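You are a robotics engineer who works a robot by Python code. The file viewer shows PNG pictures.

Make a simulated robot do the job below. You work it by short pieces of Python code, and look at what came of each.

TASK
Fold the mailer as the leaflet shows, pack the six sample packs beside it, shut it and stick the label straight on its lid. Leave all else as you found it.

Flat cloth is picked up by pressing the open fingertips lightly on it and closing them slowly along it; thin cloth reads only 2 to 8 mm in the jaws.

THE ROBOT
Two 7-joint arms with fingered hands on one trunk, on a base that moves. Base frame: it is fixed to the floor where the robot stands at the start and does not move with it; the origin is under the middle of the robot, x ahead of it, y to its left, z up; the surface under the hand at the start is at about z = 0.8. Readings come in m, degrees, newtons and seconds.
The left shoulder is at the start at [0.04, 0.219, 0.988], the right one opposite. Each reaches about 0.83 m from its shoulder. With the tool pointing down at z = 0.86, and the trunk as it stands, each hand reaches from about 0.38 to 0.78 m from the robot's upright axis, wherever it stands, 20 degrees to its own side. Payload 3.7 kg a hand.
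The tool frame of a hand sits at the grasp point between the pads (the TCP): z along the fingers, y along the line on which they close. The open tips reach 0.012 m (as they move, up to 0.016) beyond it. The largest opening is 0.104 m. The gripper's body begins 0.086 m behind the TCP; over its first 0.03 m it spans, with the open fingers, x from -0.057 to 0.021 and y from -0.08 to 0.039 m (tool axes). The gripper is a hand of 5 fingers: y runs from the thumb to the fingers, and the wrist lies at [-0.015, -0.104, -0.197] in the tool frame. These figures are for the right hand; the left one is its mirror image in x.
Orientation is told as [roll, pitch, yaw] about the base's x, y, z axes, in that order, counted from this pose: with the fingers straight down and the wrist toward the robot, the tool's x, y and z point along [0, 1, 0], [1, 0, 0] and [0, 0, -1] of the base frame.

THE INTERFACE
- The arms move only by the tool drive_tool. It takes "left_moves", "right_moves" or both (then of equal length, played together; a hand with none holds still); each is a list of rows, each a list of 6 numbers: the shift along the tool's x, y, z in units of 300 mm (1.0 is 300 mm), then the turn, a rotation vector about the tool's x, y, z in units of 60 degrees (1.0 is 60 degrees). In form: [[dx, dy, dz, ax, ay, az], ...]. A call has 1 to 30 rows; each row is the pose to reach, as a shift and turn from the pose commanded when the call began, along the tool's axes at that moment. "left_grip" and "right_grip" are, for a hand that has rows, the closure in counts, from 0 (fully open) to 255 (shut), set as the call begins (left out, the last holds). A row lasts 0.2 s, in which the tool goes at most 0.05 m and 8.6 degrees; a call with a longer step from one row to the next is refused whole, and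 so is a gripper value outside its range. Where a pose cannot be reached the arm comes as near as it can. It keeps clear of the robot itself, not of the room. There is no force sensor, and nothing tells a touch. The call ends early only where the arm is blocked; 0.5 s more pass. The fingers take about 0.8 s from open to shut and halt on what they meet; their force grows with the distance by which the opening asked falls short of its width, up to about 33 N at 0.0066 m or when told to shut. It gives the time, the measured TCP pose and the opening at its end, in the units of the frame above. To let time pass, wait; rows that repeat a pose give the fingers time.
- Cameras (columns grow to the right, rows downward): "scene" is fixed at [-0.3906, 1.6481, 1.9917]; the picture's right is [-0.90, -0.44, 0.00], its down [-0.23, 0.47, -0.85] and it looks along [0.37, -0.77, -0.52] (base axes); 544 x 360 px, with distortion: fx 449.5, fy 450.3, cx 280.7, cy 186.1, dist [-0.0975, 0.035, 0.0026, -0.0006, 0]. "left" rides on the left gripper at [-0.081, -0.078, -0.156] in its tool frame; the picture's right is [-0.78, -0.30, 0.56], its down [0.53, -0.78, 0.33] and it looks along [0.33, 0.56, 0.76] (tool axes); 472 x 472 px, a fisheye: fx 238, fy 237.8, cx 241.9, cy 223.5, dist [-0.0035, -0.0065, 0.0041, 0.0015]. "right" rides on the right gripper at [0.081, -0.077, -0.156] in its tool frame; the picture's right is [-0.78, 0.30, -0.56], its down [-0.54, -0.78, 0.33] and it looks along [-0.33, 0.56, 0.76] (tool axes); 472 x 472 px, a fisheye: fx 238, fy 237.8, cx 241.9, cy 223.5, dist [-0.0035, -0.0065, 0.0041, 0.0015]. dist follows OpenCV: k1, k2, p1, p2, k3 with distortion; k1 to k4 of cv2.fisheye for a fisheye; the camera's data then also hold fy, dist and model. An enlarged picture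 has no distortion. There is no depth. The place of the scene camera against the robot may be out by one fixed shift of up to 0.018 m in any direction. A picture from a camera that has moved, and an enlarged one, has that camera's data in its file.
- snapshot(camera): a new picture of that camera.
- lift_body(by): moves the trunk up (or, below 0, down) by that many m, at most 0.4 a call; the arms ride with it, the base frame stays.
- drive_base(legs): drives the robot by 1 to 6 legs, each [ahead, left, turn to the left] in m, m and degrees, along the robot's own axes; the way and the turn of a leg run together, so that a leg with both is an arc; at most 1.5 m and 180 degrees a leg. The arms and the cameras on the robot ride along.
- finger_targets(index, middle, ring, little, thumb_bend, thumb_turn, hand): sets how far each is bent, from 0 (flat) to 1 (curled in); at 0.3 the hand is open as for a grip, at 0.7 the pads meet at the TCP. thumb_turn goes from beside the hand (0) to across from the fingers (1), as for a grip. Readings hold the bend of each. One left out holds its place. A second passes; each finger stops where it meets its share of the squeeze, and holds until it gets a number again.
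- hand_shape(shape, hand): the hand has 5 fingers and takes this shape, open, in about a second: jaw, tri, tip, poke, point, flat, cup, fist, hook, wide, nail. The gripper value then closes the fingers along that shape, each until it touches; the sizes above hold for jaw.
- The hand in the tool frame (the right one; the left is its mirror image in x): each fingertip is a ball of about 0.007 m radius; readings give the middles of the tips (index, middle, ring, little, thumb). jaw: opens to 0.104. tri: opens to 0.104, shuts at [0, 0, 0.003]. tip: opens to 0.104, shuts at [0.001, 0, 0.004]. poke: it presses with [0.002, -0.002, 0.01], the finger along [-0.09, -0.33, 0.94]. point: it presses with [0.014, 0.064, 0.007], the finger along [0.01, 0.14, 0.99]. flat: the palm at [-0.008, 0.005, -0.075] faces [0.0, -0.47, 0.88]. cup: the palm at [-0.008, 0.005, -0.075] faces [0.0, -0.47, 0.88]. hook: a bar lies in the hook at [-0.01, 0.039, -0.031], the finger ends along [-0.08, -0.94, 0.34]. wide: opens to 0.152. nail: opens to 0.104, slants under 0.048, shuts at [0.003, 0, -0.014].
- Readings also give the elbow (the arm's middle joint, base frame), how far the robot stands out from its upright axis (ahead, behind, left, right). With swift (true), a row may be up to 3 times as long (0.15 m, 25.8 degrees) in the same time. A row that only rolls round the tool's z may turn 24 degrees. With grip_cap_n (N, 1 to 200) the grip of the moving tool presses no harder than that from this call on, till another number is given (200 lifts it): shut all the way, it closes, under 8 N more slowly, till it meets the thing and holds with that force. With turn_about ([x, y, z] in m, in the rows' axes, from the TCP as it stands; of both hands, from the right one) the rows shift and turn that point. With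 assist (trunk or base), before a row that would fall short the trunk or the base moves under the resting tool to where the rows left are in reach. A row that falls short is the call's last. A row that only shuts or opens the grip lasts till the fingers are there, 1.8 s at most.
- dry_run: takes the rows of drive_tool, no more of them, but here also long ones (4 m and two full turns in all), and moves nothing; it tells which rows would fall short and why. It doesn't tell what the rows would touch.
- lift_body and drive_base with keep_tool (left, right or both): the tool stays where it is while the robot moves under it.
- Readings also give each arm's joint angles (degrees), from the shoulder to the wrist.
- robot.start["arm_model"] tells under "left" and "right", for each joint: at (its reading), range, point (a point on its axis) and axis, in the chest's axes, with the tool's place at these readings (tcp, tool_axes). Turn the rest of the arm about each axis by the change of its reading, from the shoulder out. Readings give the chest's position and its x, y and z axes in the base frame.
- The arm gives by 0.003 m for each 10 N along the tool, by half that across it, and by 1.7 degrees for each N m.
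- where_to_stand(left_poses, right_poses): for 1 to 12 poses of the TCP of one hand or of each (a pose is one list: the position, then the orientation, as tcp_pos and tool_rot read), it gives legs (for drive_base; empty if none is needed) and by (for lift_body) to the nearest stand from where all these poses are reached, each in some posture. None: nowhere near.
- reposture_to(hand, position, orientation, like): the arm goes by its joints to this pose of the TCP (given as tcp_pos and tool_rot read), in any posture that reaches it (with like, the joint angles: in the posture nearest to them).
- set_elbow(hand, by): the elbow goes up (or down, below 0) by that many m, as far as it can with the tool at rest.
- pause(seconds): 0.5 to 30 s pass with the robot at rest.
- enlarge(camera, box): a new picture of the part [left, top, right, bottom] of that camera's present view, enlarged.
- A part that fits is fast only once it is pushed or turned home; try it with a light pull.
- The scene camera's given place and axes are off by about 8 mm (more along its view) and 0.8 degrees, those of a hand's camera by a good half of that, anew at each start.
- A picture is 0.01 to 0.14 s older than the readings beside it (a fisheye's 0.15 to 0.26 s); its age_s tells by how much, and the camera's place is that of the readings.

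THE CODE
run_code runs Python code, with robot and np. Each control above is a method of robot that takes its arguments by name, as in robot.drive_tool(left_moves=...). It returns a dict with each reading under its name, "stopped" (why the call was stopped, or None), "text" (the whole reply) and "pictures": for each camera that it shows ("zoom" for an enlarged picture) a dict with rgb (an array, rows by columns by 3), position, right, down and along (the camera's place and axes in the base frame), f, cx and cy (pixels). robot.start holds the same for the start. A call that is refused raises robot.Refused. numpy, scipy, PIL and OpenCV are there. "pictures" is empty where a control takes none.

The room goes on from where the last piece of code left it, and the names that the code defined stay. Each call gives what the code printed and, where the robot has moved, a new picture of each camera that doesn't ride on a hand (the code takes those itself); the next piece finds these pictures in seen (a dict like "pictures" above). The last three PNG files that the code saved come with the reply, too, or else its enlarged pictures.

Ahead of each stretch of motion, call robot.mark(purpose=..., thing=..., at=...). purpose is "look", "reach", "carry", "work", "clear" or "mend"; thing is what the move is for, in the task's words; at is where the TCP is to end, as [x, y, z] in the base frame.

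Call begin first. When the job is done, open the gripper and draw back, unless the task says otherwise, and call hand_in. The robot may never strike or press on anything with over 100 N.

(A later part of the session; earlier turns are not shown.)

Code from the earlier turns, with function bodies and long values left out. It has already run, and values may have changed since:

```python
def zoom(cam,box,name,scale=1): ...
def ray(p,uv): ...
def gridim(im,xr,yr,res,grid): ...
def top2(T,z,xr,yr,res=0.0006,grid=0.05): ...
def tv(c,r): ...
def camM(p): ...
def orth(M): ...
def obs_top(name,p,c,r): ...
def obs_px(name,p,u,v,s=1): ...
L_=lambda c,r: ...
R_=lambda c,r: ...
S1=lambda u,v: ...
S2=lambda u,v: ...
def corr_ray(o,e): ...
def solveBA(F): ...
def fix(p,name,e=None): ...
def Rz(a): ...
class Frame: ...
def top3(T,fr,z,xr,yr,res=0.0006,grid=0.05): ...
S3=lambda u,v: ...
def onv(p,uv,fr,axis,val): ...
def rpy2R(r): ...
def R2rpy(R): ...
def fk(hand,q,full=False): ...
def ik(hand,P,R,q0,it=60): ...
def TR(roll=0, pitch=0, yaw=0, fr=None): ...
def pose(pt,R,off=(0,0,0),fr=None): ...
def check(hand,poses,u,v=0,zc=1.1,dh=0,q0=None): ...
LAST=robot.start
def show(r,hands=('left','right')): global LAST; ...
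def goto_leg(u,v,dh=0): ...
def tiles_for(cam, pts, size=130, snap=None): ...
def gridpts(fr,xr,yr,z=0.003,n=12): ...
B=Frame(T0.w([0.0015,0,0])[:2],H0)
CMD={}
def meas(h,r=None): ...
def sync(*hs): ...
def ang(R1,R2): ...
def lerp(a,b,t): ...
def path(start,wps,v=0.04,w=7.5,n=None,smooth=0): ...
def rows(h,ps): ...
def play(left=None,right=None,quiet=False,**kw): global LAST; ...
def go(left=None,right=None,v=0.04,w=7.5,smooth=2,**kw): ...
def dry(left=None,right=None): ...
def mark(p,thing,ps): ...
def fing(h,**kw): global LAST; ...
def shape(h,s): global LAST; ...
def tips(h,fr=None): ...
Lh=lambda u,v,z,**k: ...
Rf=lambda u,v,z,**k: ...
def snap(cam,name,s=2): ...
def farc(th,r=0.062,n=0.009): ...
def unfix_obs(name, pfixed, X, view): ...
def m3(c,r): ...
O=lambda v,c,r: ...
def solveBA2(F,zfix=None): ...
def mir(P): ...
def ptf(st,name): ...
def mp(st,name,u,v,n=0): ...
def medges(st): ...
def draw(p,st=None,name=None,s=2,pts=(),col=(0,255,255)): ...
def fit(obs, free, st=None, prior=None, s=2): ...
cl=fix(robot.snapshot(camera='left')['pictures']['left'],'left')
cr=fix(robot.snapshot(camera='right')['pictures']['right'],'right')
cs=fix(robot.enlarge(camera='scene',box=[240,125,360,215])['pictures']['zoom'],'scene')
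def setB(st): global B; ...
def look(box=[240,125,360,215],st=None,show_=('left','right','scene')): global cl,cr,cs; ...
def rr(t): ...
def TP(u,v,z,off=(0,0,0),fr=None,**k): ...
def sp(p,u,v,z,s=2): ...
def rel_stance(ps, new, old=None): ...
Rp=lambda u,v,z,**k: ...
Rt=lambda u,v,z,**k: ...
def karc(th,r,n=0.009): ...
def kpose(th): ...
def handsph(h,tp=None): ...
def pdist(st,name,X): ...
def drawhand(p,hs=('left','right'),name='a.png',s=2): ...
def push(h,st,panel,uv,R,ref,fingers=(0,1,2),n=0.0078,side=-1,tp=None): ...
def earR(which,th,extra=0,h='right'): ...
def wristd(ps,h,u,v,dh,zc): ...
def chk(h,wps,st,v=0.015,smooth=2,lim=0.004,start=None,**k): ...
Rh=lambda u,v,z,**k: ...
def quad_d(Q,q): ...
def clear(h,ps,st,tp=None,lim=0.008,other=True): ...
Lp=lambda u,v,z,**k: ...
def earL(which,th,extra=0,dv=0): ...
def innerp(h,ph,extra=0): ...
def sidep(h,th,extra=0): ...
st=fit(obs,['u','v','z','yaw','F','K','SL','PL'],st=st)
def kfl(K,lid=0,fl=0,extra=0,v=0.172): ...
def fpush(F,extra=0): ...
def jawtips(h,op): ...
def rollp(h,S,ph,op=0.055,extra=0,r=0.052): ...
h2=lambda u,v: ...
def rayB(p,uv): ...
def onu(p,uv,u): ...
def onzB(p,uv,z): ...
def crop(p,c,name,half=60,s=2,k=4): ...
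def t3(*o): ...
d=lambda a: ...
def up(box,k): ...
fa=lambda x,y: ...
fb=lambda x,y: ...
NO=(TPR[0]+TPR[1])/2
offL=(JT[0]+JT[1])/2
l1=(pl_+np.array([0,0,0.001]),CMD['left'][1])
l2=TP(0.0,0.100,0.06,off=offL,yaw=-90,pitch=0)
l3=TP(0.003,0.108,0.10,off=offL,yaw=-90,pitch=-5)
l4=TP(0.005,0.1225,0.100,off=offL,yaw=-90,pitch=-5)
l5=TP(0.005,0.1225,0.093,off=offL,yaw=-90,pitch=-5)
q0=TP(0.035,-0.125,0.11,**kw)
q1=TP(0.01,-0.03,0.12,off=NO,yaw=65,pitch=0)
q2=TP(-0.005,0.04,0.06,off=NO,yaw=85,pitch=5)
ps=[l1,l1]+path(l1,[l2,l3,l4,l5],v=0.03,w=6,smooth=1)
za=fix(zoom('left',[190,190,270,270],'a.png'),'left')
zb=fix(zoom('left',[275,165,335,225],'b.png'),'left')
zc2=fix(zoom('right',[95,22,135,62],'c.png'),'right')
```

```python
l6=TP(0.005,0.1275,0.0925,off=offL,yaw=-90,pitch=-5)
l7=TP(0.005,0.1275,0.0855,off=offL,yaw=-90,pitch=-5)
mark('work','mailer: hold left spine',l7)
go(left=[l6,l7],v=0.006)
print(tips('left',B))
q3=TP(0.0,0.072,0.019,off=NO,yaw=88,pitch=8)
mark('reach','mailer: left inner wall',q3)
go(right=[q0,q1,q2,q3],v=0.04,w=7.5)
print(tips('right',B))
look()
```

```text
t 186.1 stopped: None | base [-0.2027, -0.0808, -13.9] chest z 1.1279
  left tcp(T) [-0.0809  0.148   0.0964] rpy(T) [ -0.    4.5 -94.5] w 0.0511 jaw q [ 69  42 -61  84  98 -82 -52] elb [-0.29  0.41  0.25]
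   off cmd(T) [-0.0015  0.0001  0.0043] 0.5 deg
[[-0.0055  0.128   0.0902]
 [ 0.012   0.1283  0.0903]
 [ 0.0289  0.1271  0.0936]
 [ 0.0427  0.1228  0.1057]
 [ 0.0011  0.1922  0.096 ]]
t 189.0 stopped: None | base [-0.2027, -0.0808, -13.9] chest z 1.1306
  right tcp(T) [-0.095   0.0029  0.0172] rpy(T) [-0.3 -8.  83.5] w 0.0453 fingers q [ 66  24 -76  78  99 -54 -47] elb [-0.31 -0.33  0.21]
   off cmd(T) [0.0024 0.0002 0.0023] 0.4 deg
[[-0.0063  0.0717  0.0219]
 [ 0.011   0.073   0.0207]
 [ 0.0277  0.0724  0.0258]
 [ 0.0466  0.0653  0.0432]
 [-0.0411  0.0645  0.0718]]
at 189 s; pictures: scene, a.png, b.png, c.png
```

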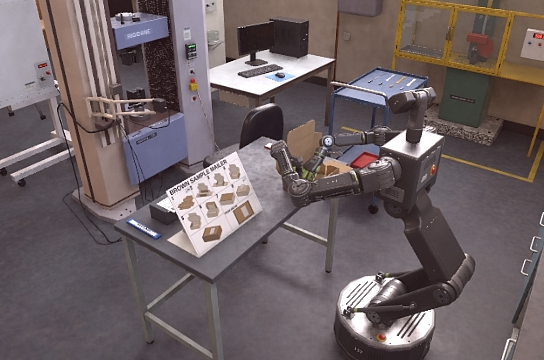

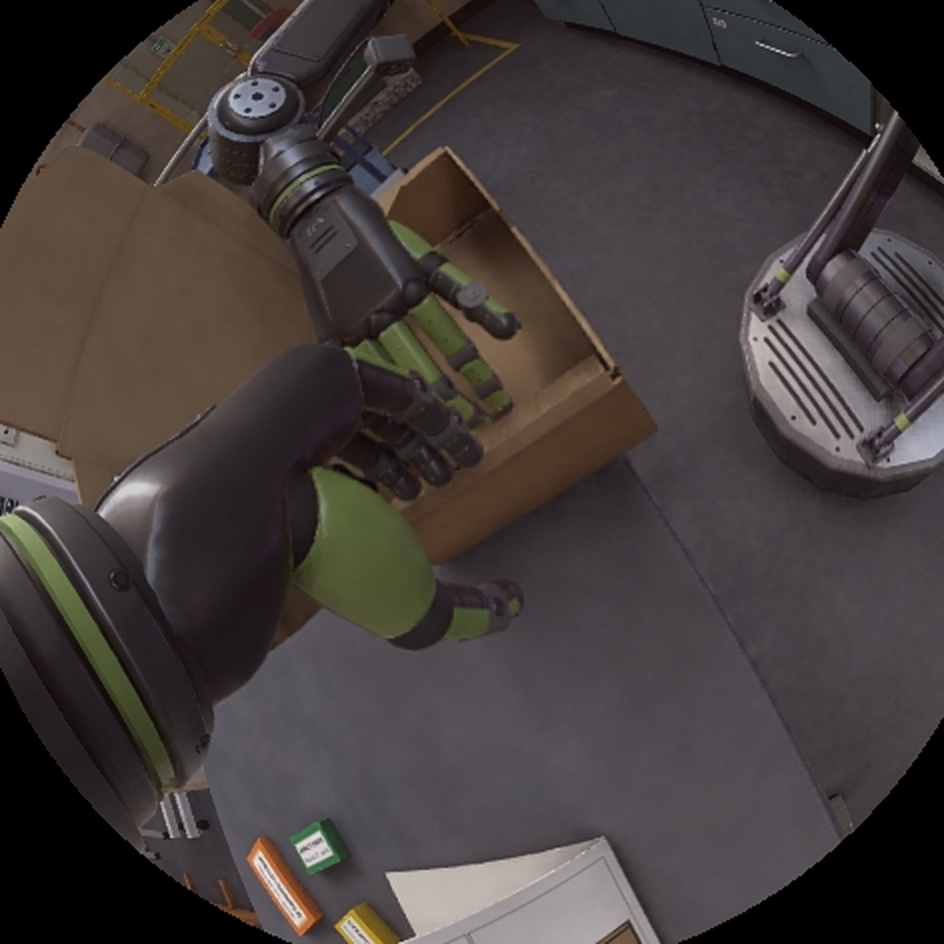

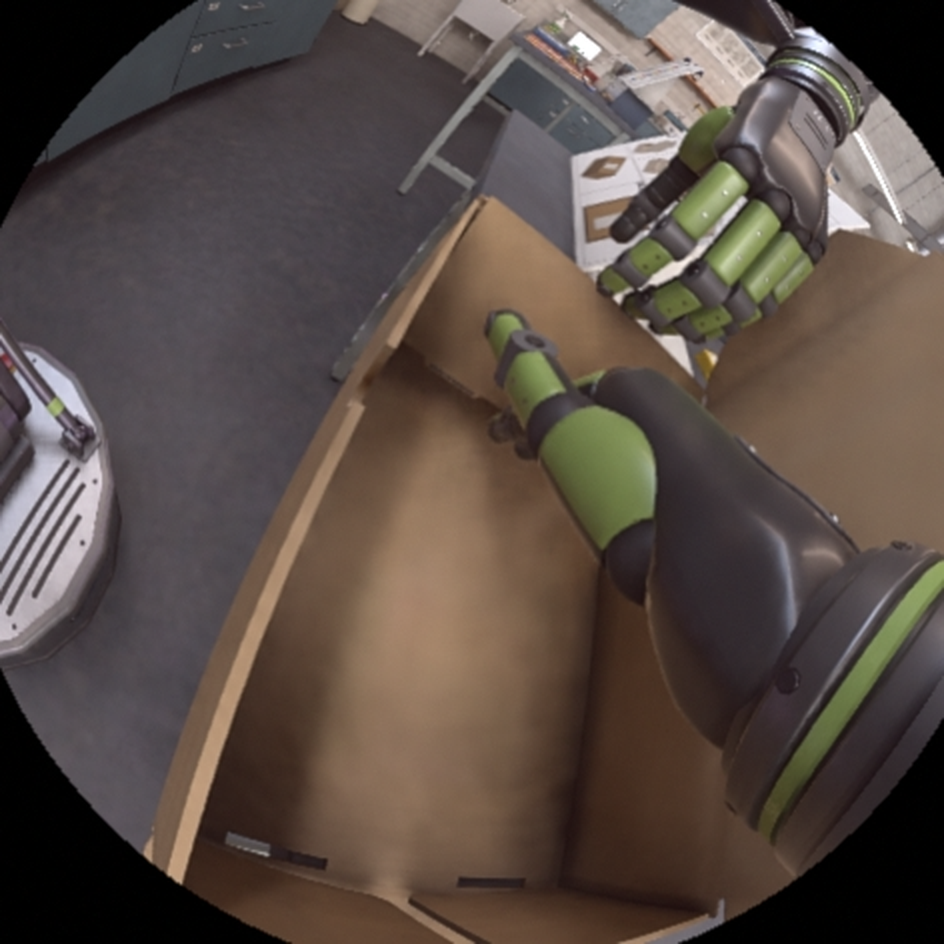

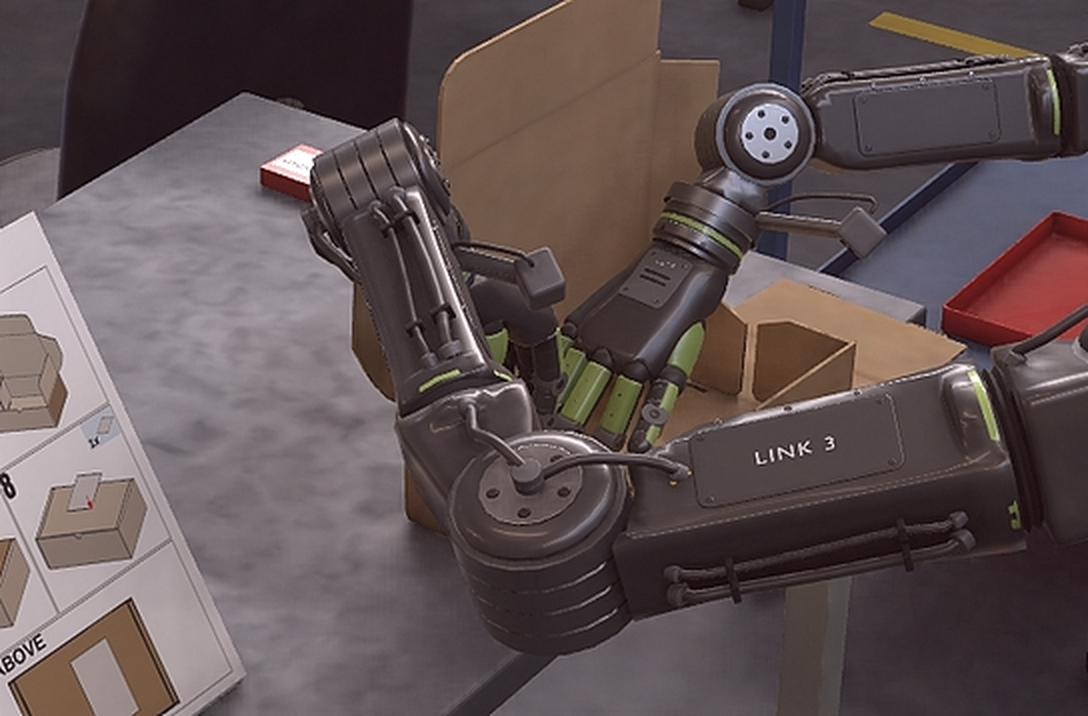

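```python
obs=[(cr,(228,840),'base',-0.060,-0.122),(cr,(326,862),'base',-0.0265,-0.122),(cr,(458,882),'base',0.0265,-0.122),(cr,(524,883),'base',0.060,-0.122),
(cr,(177,880),'F',-0.159,-0.1255),(cr,(482,198),'F',-0.159,0.1255),(cl,(657,427),'base',-0.082,0.129),(cl,(613,371),'F',-0.159,0.1255),(cl,(445,148),'F',-0.159,-0.1255)]
s3=dict(st); s3['z']=0.002
o=fit(obs,['u','v','yaw','F','z'],s3)
st.update(u=o['u'],v=o['v'],yaw=o['yaw'],F=o['F']); setB(st)
print(tips('left',B)); print(tips('right',B))
za=fix(zoom('left',[190,190,270,270],'a.png'),'left')
zb=fix(zoom('left',[275,160,335,220],'b.png'),'left')
zc2=fix(zoom('right',[195,160,265,230],'c.png'),'right')
```

```text
{'u': '-0.0896+-0.0006', 'v': '-0.0065+-0.0005', 'yaw': '-4.4+-0.2', 'F': '90.6+-0.6', 'z': '0.0032+-0.0007'}
res mm [ 2.   0.4  1.1  1.1 11.1  0.8  5.3  2.1  1.3]
[[-0.0097  0.1235  0.0914]
 [ 0.0073  0.123   0.09  ]
 [ 0.0244  0.1226  0.094 ]
 [ 0.0382  0.1184  0.1062]
 [-0.0037  0.1877  0.0959]]
[[-0.0104  0.0669  0.0219]
 [ 0.0069  0.0682  0.0207]
 [ 0.0237  0.0676  0.0258]
 [ 0.0425  0.0607  0.0432]
 [-0.0451  0.0596  0.0718]]
5.74 times; it has an f, cx and cy of its own (472, 472, 3)
6.98 times; it has an f, cx and cy of its own (472, 472, 3)
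6.50 times; it has an f, cx and cy of its own (472, 472, 3)
at 189 s; pictures: a.png, b.png, c.png
```

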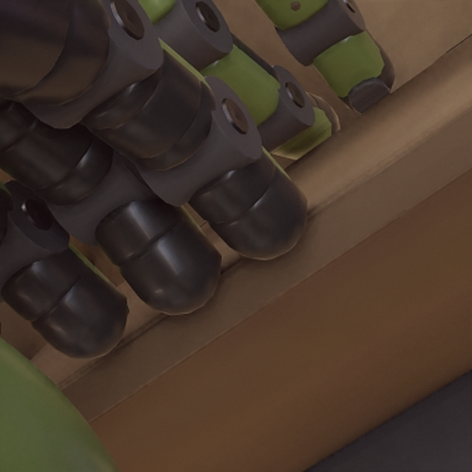

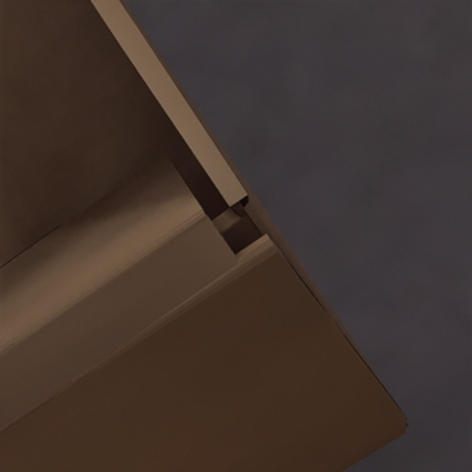

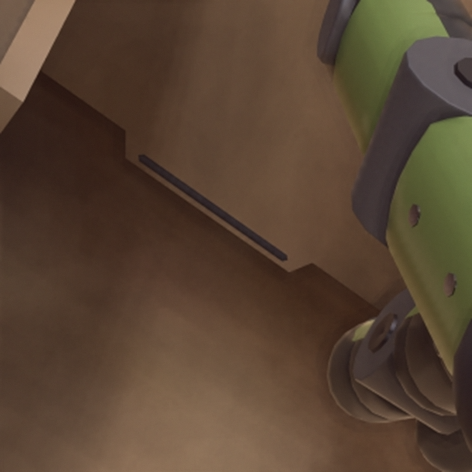

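```python
q4=TP(-0.004,0.110,0.018,off=NO,yaw=89,pitch=8)
pL=CMD['left']; l8=(pL[0]+B.R@np.array([0,-0.0015,0]),pL[1])
mark('work','mailer: left inner wall',q4)
go(right=[q4],left=[l8],v=0.012)
print(tips('right',B));print(tips('left',B))
za=fix(zoom('left',[190,190,270,270],'a.png'),'left')
zb=fix(zoom('left',[275,160,335,220],'b.png'),'left')
zc2=fix(zoom('right',[185,160,265,240],'c.png'),'right')
```

```text
t 190.5 stopped: None | base [-0.2027, -0.0808, -13.9] chest z 1.1304
  left tcp(T) [-0.0811  0.1462  0.0924] rpy(T) [ -0.1   4.7 -94.6] w 0.0502 jaw q [ 68  41 -61  84  98 -82 -52] elb [-0.29  0.41  0.24]
  right tcp(T) [-0.0912  0.0463  0.0147] rpy(T) [-0.3 -7.8 84.5] w 0.045 fingers q [ 68  17 -78  73  98 -53 -46] elb [-0.3  -0.3   0.22]
   off cmd(T) [-0.0015 -0.0002  0.0003] 0.4 deg
   off cmd(T) [0.0019 0.001  0.0008] 0.4 deg
[[-0.0108  0.1121  0.02  ]
 [ 0.0065  0.1103  0.019 ]
 [ 0.0232  0.1109  0.0228]
 [ 0.0425  0.1035  0.0402]
 [-0.0456  0.1026  0.0691]]
[[-0.0088  0.1221  0.0858]
 [ 0.0088  0.1224  0.0858]
 [ 0.0246  0.1206  0.0894]
 [ 0.0384  0.1163  0.1015]
 [-0.0033  0.1857  0.0921]]
5.74 times; it has an f, cx and cy of its own (472, 472, 3)
6.98 times; it has an f, cx and cy of its own (472, 472, 3)
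5.66 times; it has an f, cx and cy of its own (472, 472, 3)
at 191 s; pictures: scene, a.png, b.png, c.png
```

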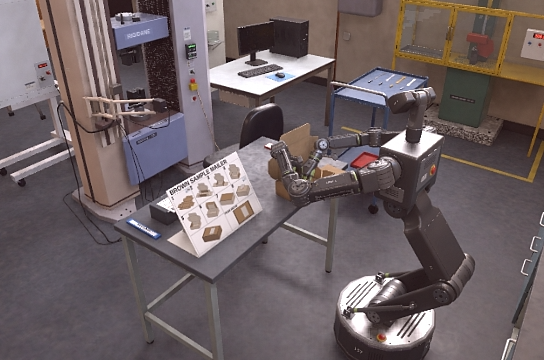

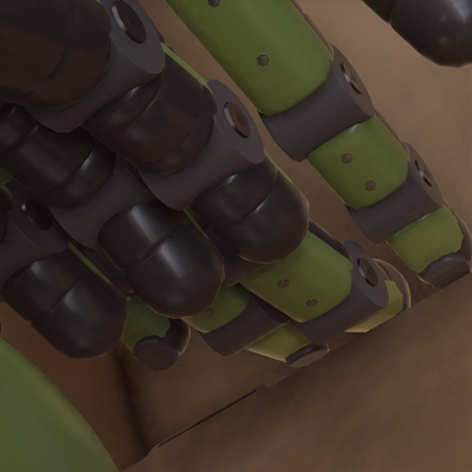

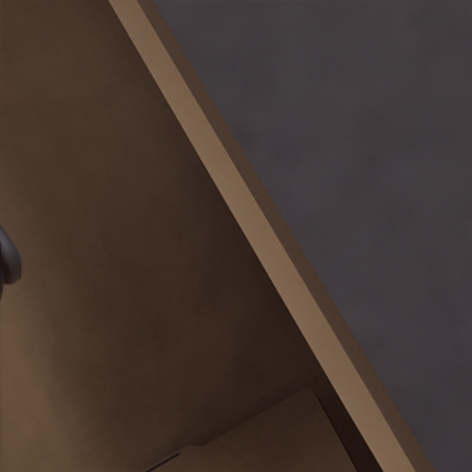

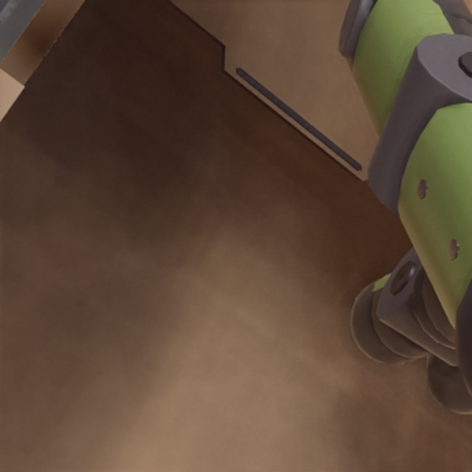

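```python
look()
```

```text
at 191 s; pictures: a.png, b.png, c.png
```

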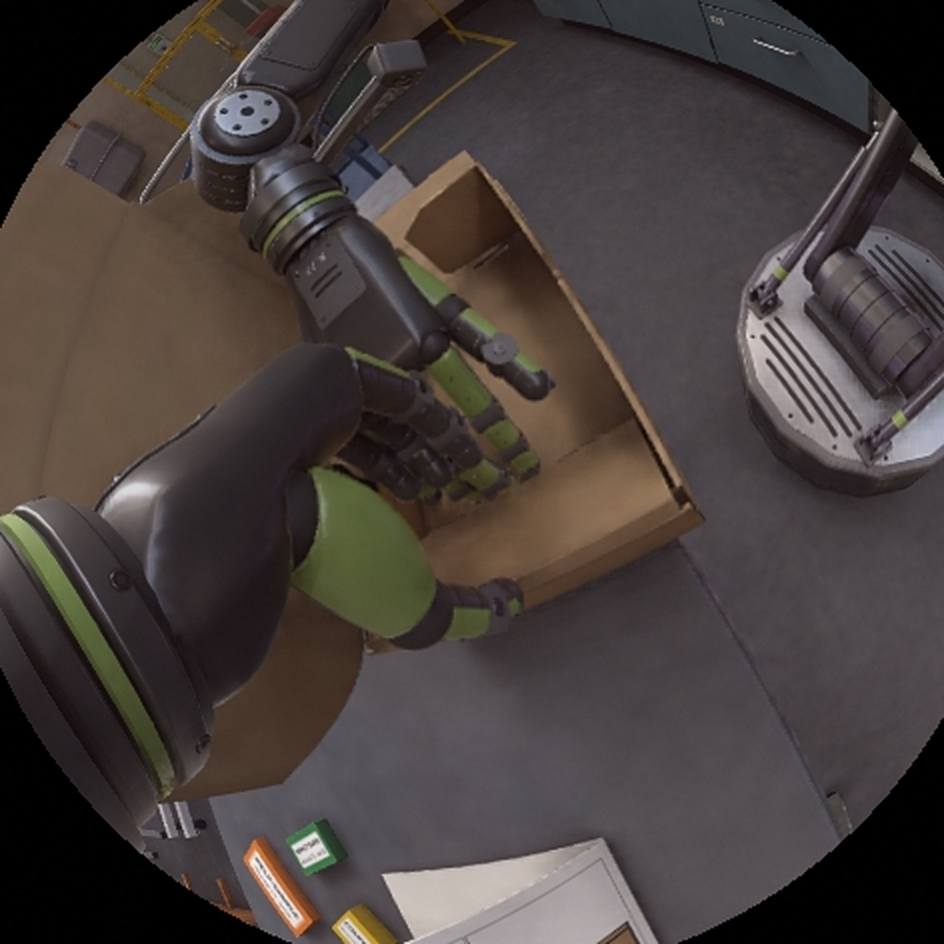

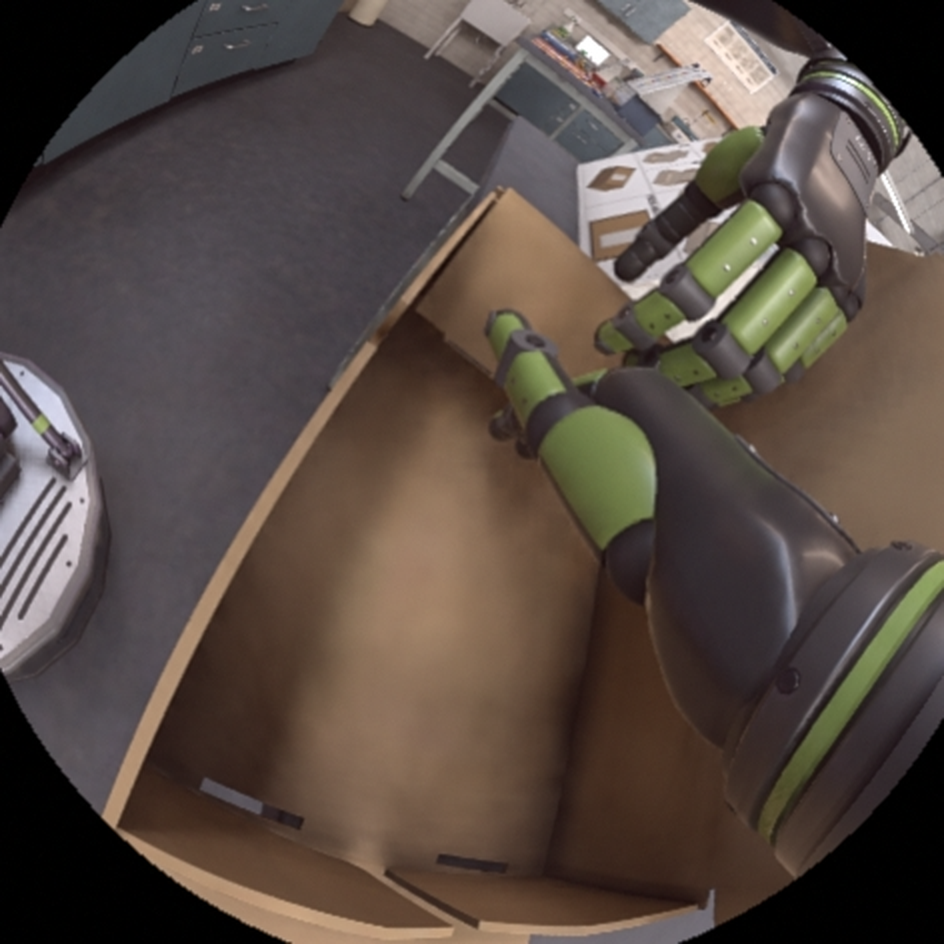

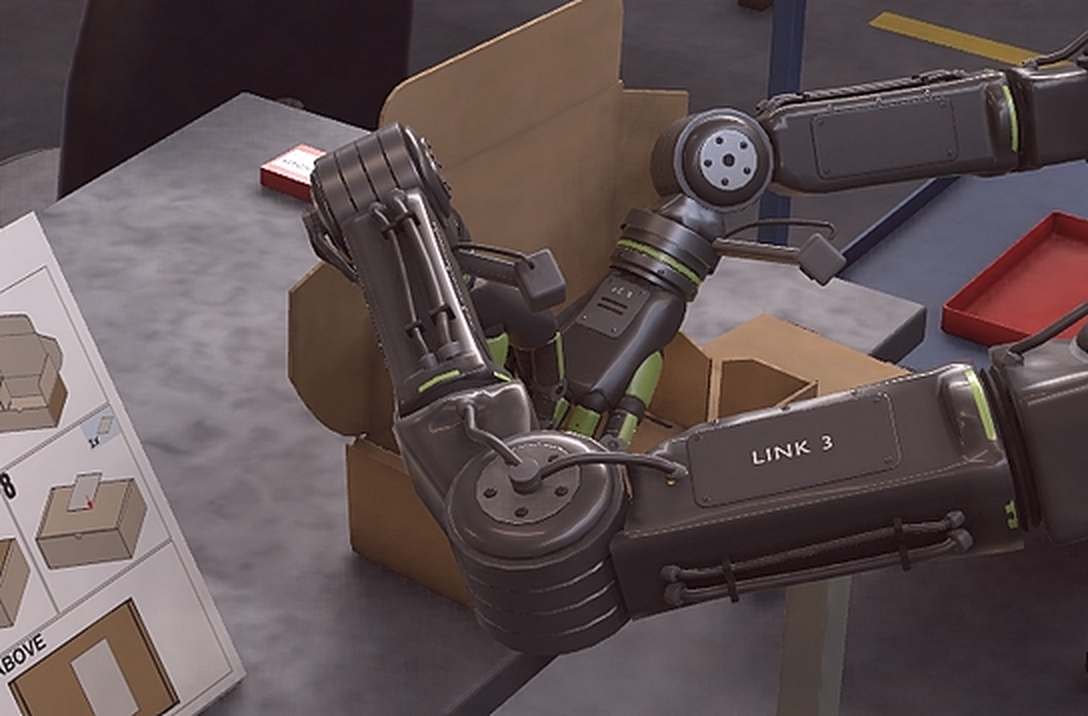

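```python
obs=[(cr,(203,784),'base',-0.060,-0.122),(cr,(303,824),'base',-0.0265,-0.122),(cr,(438,861),'base',0.0265,-0.122),(cr,(507,868),'base',0.060,-0.122),
(cr,(113,818),'F',-0.159,-0.1255),(cr,(497,194),'F',-0.159,0.1255),(cl,(705,518),'base',-0.082,0.129),(cl,(678,484),'F',-0.159,0.1255),(cl,(477,163),'F',-0.159,-0.1255),(cl,(465,151),'IR',-0.0755,-0.289),
(cl,(475,268),'base',-0.0265,-0.122)]
s3=dict(st); s3['z']=0.002; s3['v']+=0.05
o=fit(obs,['u','v','yaw','F','z'],s3)
o2=fit(obs[6:],['u','v','yaw'],s3)
st.update(u=o['u'],v=o['v'],yaw=o['yaw'],F=o['F'],K=88,SL=87,PL=55,IL=105); setB(st)
print(tips('left',B)); print(tips('right',B))
s2=dict(st); s2['z']=0.002
draw(cl,s2,'a.png'); draw(cr,s2,'b.png'); draw(cs,s2,'c.png')
```

```text
{'u': '-0.0900+-0.0005', 'v': '0.0462+-0.0004', 'yaw': '-7.0+-0.1', 'F': '91.0+-0.5', 'z': '0.0032+-0.0006'}
res mm [2.1 1.9 0.7 1.9 4.9 2.7 3.8 3.2 1.1 2.  2.5]
{'u': '-0.0905+-0.0005', 'v': '0.0420+-0.0006', 'yaw': '-7.1+-0.2'}
res mm [0.2 0.5 1.  1.1 0.6]
[[-0.0075  0.0694  0.0858]
 [ 0.0101  0.0704  0.0858]
 [ 0.0259  0.0694  0.0894]
 [ 0.0399  0.0657  0.1015]
 [-0.0049  0.1331  0.0921]]
[[-0.009   0.0593  0.02  ]
 [ 0.0083  0.0583  0.019 ]
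 [ 0.0249  0.0596  0.0228]
 [ 0.0446  0.0531  0.0402]
 [-0.0434  0.0482  0.0691]]
at 191 s; pictures: a.png, b.png, c.png
```

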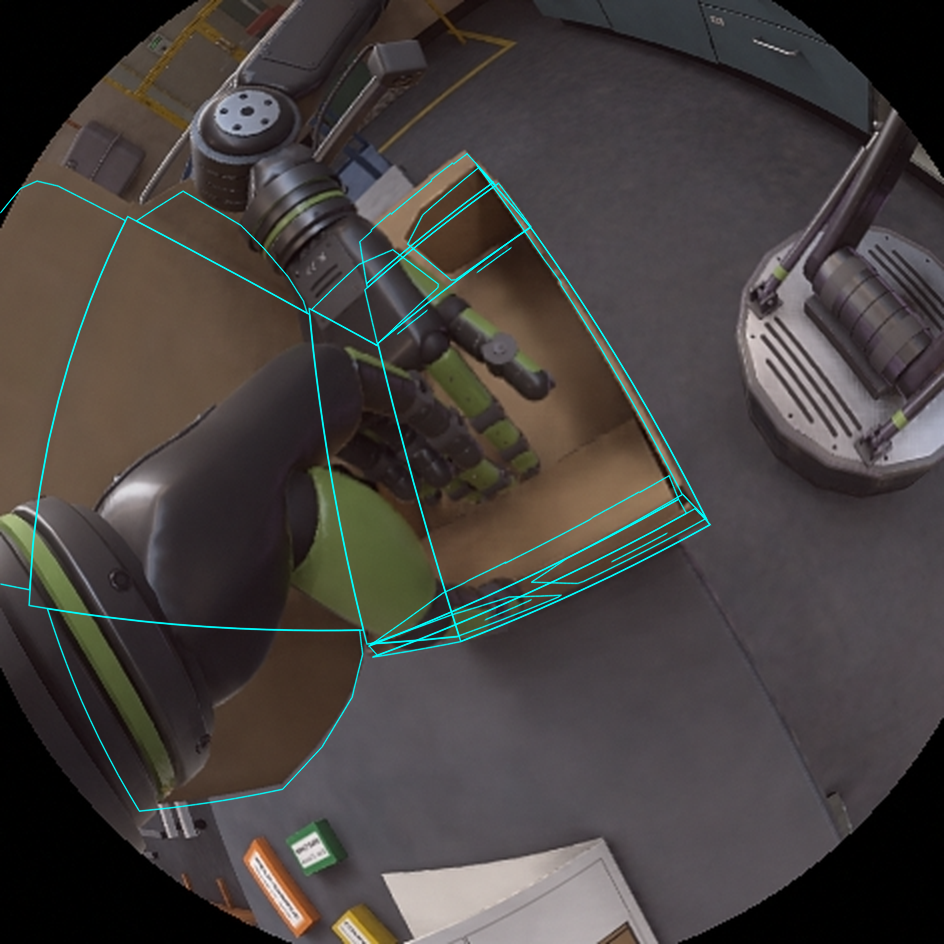

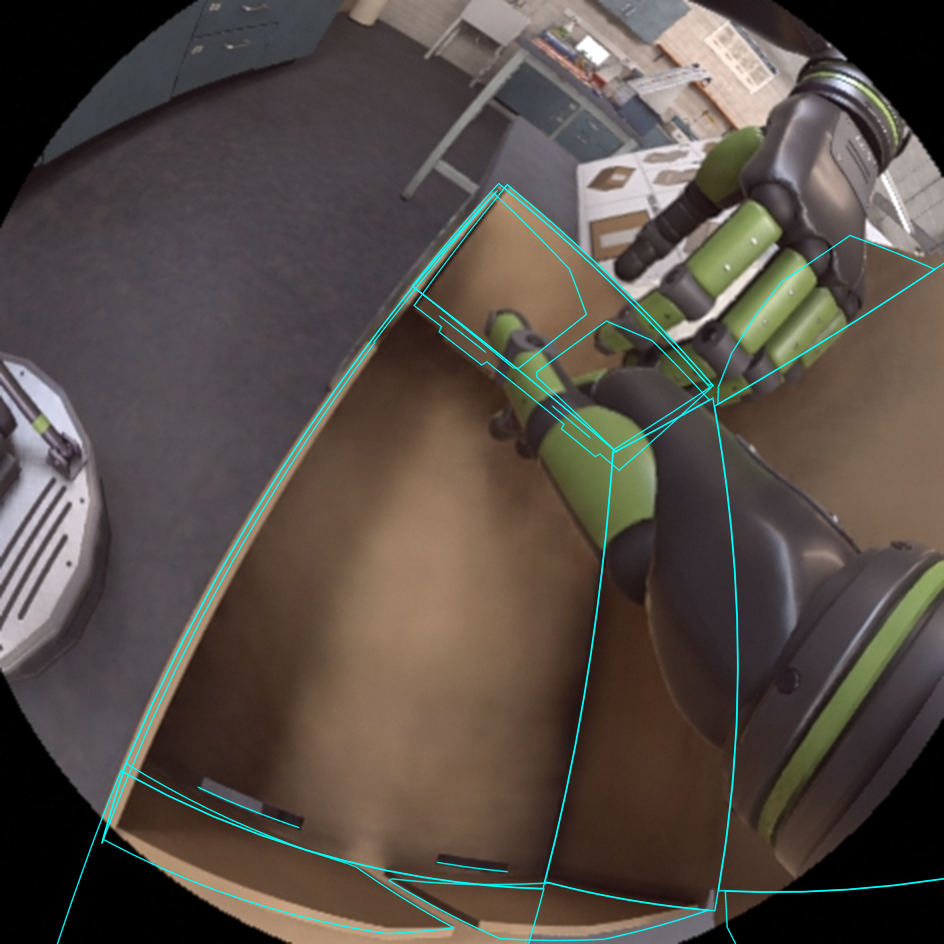

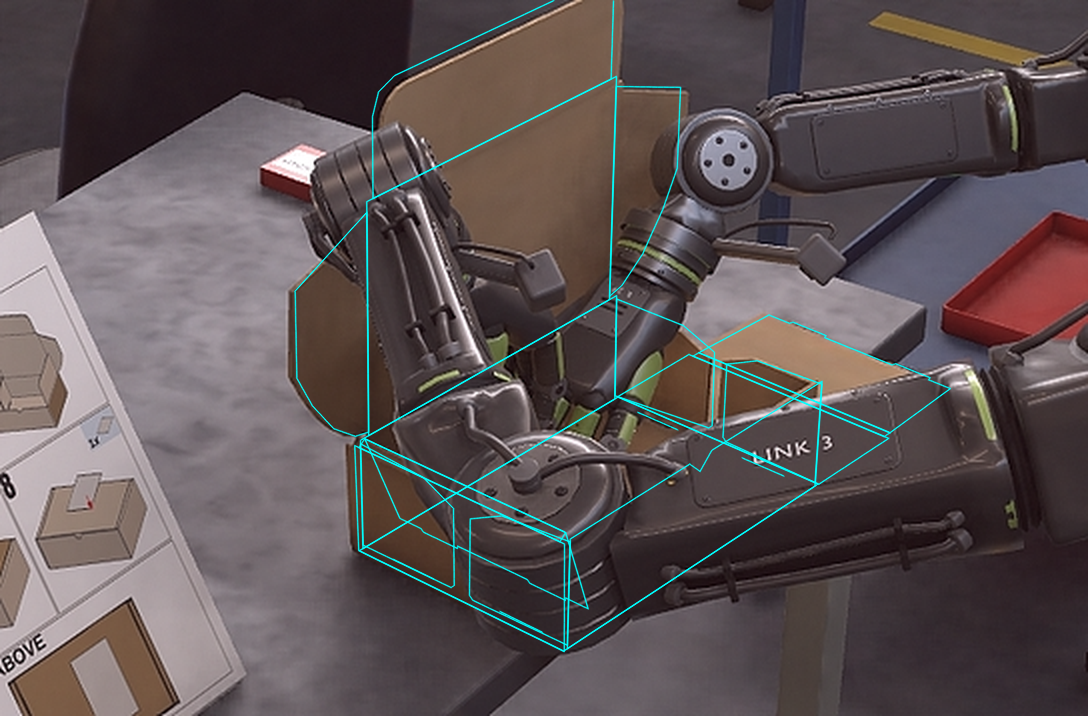

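```python
zb=fix(zoom('left',[295,195,365,275],'b.png'),'left')
zc2=fix(zoom('right',[232,85,272,125],'c.png'),'right')
```

```text
5.28 times; it has an f, cx and cy of its own (472, 472, 3)
7.40 times; it has an f, cx and cy of its own (472, 472, 3)
at 191 s; pictures: b.png, c.png
```

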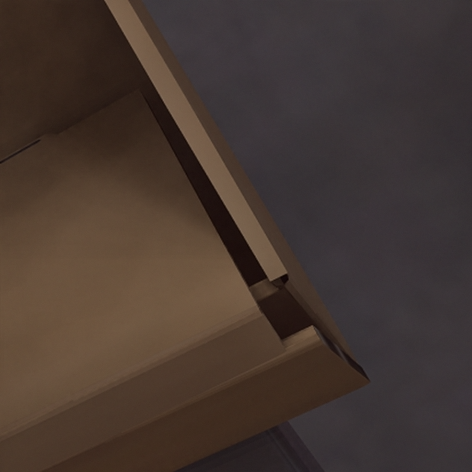

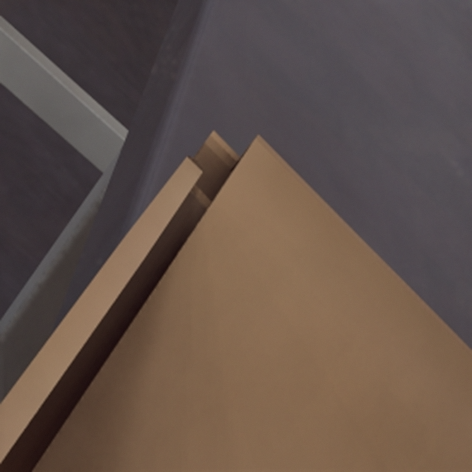

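```python
obs=[(cl,(705,518),'base',-0.082,0.129),(zb,d((279,277)),'F',-0.159,0.1255),(cl,(477,163),'F',-0.159,-0.1255),(cl,(475,268),'base',-0.0265,-0.122),
(zb,d((314,330)),'SL',-0.0825,0.207),(zb,d((261,314)),'IL',-0.079,0.2135),(zb,d((140,89)),'IL',-0.0755,0.289)]
s3=dict(st); s3['z']=0.0025
o=fit(obs,['u','v','yaw','SL','PL','IL'],s3)
st.update(u=o['u'],v=o['v']+0.0012,yaw=o['yaw'],SL=o['SL'],PL=o['PL'],IL=o['IL']); setB(st)
for nm,u_,v_ in [('SL',0,0.207),('PL',0,0.2135),('IL',0,0.289)]: print(nm,B.l(mp(st,nm,u_,v_)))
JT=jawtips('left',0.010); print(JT); offL=(JT[0]+JT[1])/2
a1=TP(0.003,0.085,0.112,off=jawtips('left',0.05)[:2].mean(0),yaw=-89,pitch=5)
a2=TP(0.003,0.135,0.112,off=offL,yaw=-89,pitch=28)
a3=TP(0.003,0.135,0.098,off=offL,yaw=-89,pitch=45)
a4=TP(0.003,0.123,0.090,off=offL,yaw=-89,pitch=45)
for ps in (a1,a2,a3,a4): print(np.array([B.l(ps[0]+ps[1]@t) for t in JT[[0,1,3,4]]]).round(4).tolist())
dry(left=[a1,a2,a3,a4])
print(chk('left',[a1,a2,a3],st))
```

```text
{'u': '-0.0906+-0.0004', 'v': '0.0427+-0.0006', 'yaw': '-7.3+-0.2', 'SL': '85.9+-0.8', 'PL': '35.8+-15.3', 'IL': '99.6+-14.5'}
res mm [0.9 1.5 0.9 0.9 0.2 0.9 0.2]
SL [0.     0.1346 0.0788]
PL [0.     0.1312 0.0843]
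IL [0.     0.0744 0.0345]
[[-0.006   0.0125  0.0035]
 [ 0.011   0.0125  0.004 ]
 [ 0.0275  0.0135  0.    ]
 [ 0.043   0.0125 -0.015 ]
 [ 0.     -0.0125  0.002 ]]
[[-0.0058, 0.1048, 0.1105], [0.0112, 0.105, 0.11], [0.0431, 0.1073, 0.1289], [-0.0003, 0.1299, 0.1098]]
[[-0.0055, 0.135, 0.1122], [0.0115, 0.135, 0.1118], [0.0433, 0.1445, 0.1286], [0.0001, 0.1578, 0.1018]]
[[-0.0055, 0.135, 0.0982], [0.0115, 0.135, 0.0978], [0.0433, 0.149, 0.1113], [0.0002, 0.1539, 0.0816]]
[[-0.0055, 0.123, 0.0902], [0.0115, 0.123, 0.0898], [0.0433, 0.137, 0.1033], [0.0002, 0.1419, 0.0736]]
every row is in reach
left fingertips at the last pose, as now bent (base frame): [[0.326, -0.031, 0.906], [0.342, -0.036, 0.906], [0.359, -0.038, 0.91], [0.374, -0.035, 0.92], [0.344, 0.012, 0.861]]
None
at 191 s; pictures: scene
```

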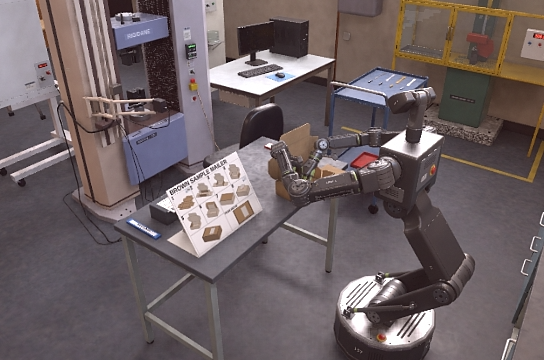

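```python
zc2=fix(zoom('right',[190,130,280,240],'c.png'),'right')
print(t3((zb,(140,89)),(cr,(417/2,311/2))))
print(onu(cr,(417,311),-0.0755),onu(zb,d((140,89)),-0.0755))
print(B.l(cr['position']),B.l(zb['position']))
```

```text
4.02 times; it has an f, cx and cy of its own (472, 472, 3)
(array([-0.0742,  0.0722,  0.0346]), ([0.0009, 0.0009],))
[-0.0755  0.0266  0.0687] [-0.0755  0.0751  0.0412]
[-0.0806 -0.0945  0.1589] [-0.0908  0.1691  0.2527]
at 191 s; pictures: c.png
```

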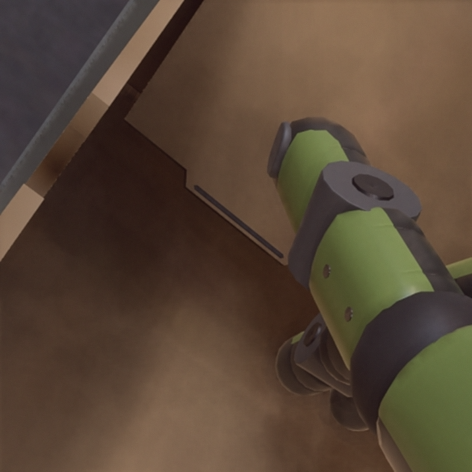

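```python
g0=TP(-0.004,0.105,0.108,yaw=-90,pitch=-3)
g1=TP(-0.004,0.142,0.104,yaw=-90,pitch=0)
mark('mend','mailer: left spine',g1)
go(left=[g0,g1],v=0.03)
fing('left',index=1,middle=1,ring=1,little=1,thumb_bend=0.62)
print(tips('left',B))
look(show_=('left','right'))
zc2=fix(zoom('right',[270,20,440,190],'c.png'),'right')
```

```text
t 191.6 stopped: None | base [-0.2027, -0.0808, -13.9] chest z 1.1304
  left tcp(T) [-0.0767  0.1874  0.1057] rpy(T) [ -0.1  -0.1 -97.6] w 0.0502 jaw q [ 67  45 -57  81 104 -85 -62] elb [-0.3   0.43  0.25]
   off cmd(T) [-0.0002  0.0021  0.0017] 0.3 deg
left bend [0.8, 0.83, 0.82, 0.8, 0.62, 1.0] 
 [[-0.005  -0.0117 -0.0129]
 [ 0.011  -0.0149 -0.0239]
 [ 0.0247 -0.0149 -0.0225]
 [ 0.0357 -0.0116 -0.026 ]
 [-0.0021 -0.0205  0.0036]] None
[[-0.0095  0.1563  0.1187]
 [ 0.0065  0.1595  0.1296]
 [ 0.0202  0.1594  0.1282]
 [ 0.0312  0.1561  0.1317]
 [-0.0066  0.165   0.1021]]
0.98 times; it has an f, cx and cy of its own (472, 472, 3)
at 193 s; pictures: scene, a.png, b.png, c.png
```

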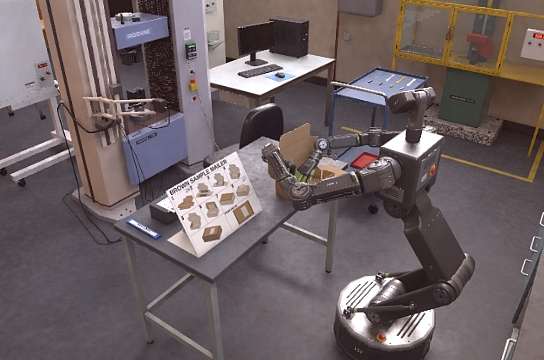

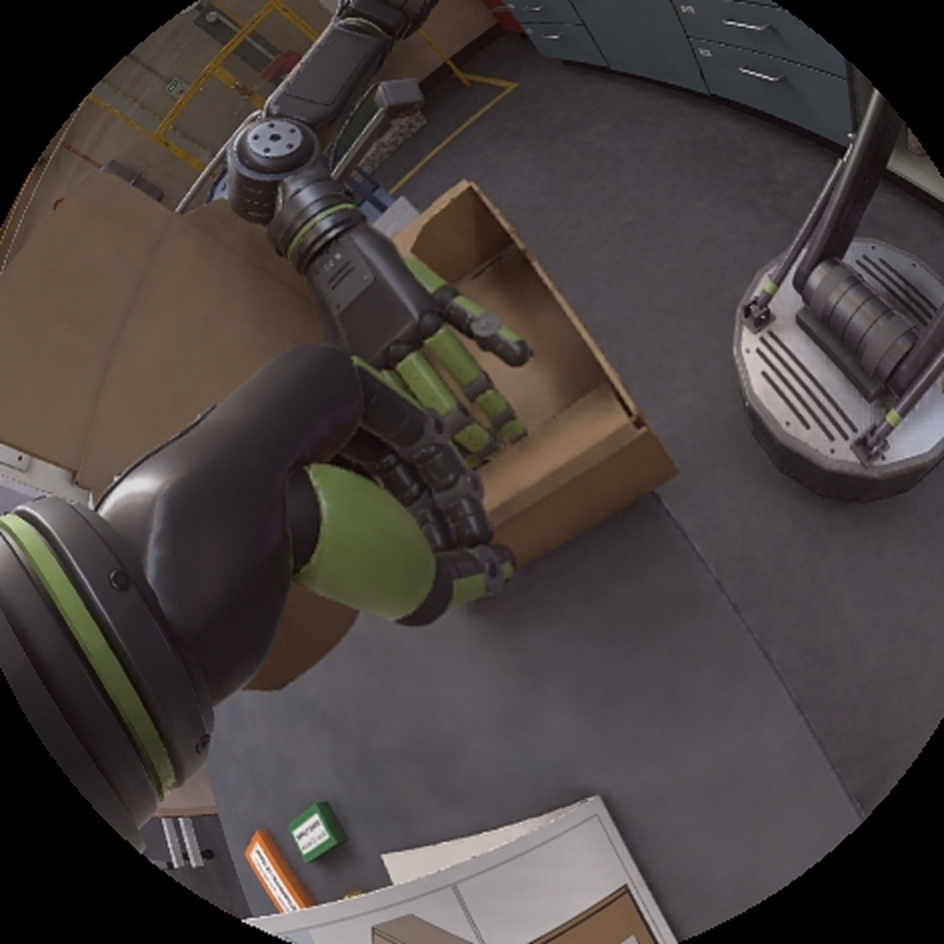

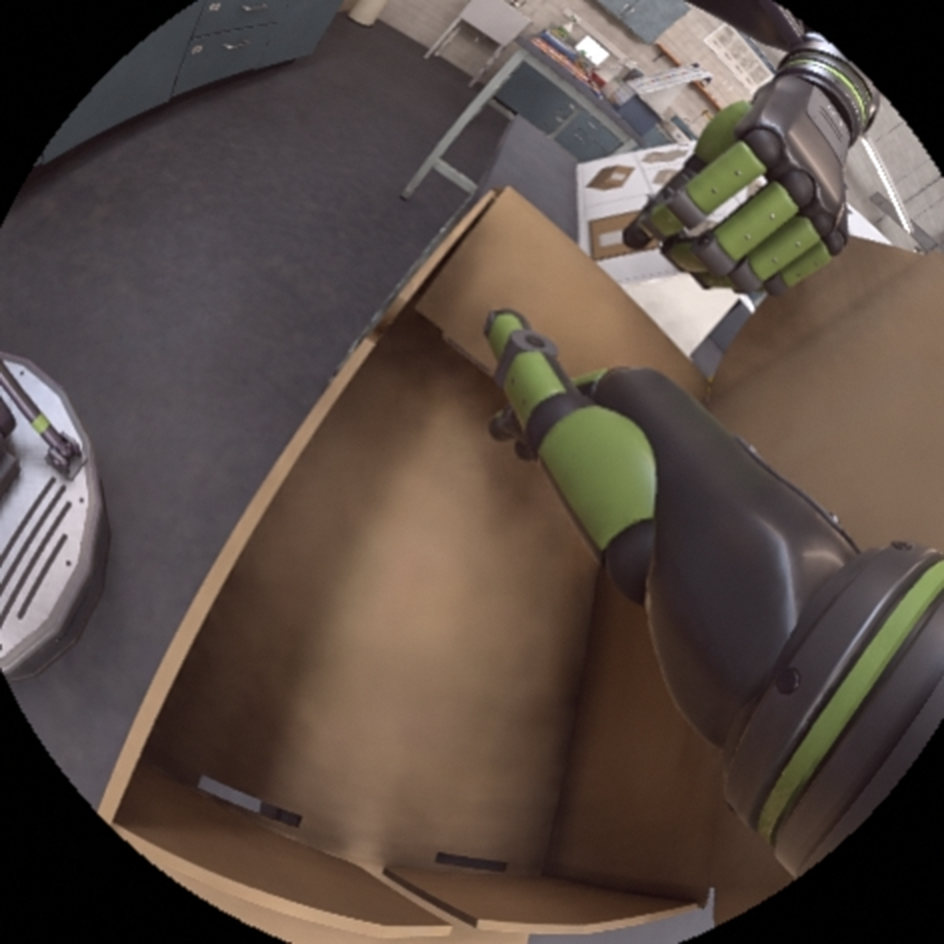

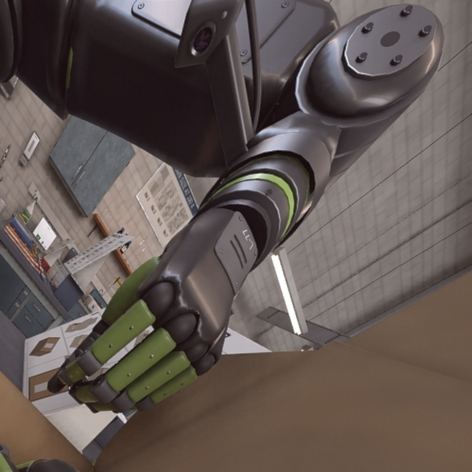

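```python
za=fix(zoom('left',[165,180,285,300],'a.png'),'left')
zc2=fix(zoom('right',[305,75,405,175],'c.png'),'right')
print(LAST['left_bend'],LAST['left_fingertips'])
```

```text
3.68 times; it has an f, cx and cy of its own (472, 472, 3)
2.76 times; it has an f, cx and cy of its own (472, 472, 3)
[0.8, 0.83, 0.82, 0.8, 0.62, 1.0] [[-0.005, -0.0117, -0.0129], [0.011, -0.0149, -0.0239], [0.0247, -0.0149, -0.0225], [0.0357, -0.0116, -0.026], [-0.0021, -0.0205, 0.0036]]
at 193 s; pictures: a.png, c.png
```

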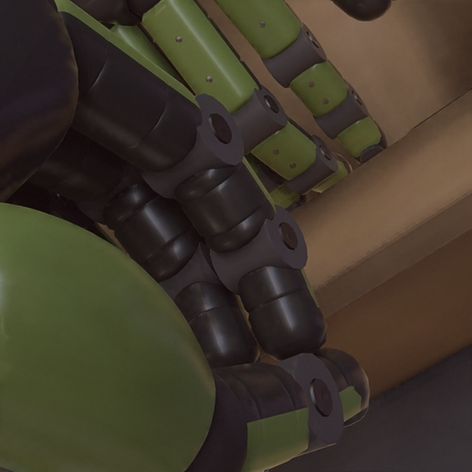

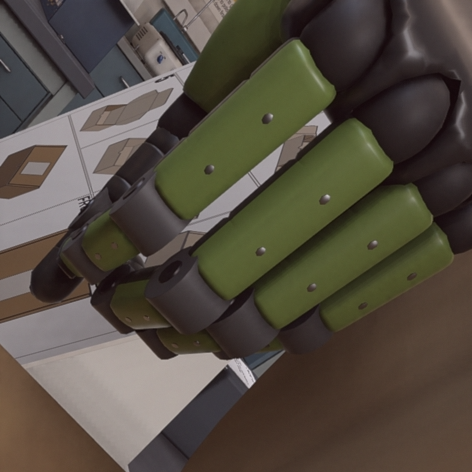

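```python
def on_toolx(p,uv,h,x):
    P,R=meas(h); c=R.T@(np.array(p['position'])-P); dd=R.T@ray(p,uv) if not isinstance(ray(p,uv),tuple) else R.T@ray(p,uv)[1]
    return c+dd*(x-c[0])/dd[0]
for nm,c,x in [('PIP',(219,128),-0.013),('DIP',(290,236),-0.0125),('tip',(298,330),-0.005),('thumb IP',(321,397),-0.011)]: print(nm,on_toolx(za,c,'left',x))
for nm,c,x in [('mid PIP',(172,269),0.003),('mid DIP',(100,298),0.0035),('idx PIP back',(152,222),-0.005)]: print(nm,on_toolx(zc2,c,'left',x))
```

```text
PIP [-0.013   0.0342 -0.0256]
DIP [-0.0125  0.012  -0.01  ]
tip [-0.005  -0.0055 -0.0058]
thumb IP [-0.011  -0.0248 -0.0164]
mid PIP [ 0.003   0.0324 -0.0303]
mid DIP [ 0.0035  0.0106 -0.009 ]
idx PIP back [-0.005   0.0139 -0.0316]
at 193 s; pictures: none, as the robot has not moved
```

```python
fing('left',thumb_bend=0.4)
fing('left',index=1,middle=1,ring=1,little=1)
za=fix(zoom('left',[165,180,285,300],'a.png'),'left')
zc2=fix(zoom('right',[305,75,405,175],'c.png'),'right')
```

```text
left bend [0.89, 0.96, 0.95, 0.92, 0.38, 1.0] 
 [[-0.0049 -0.0178 -0.0354]
 [ 0.0099 -0.0133 -0.0508]
 [ 0.0241 -0.018  -0.0537]
 [ 0.0336 -0.0192 -0.0519]
 [ 0.0018 -0.0475  0.003 ]] None
left bend [0.98, 1.0, 1.0, 1.0, 0.34, 1.0] 
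 [[-0.0054 -0.0076 -0.0555]
 [ 0.0099 -0.0072 -0.0576]
 [ 0.0248 -0.0104 -0.0631]
 [ 0.0351 -0.0097 -0.0671]
 [ 0.0018 -0.0475  0.003 ]] None
3.68 times; it has an f, cx and cy of its own (472, 472, 3)
2.76 times; it has an f, cx and cy of its own (472, 472, 3)
at 195 s; pictures: scene, a.png, c.png
```

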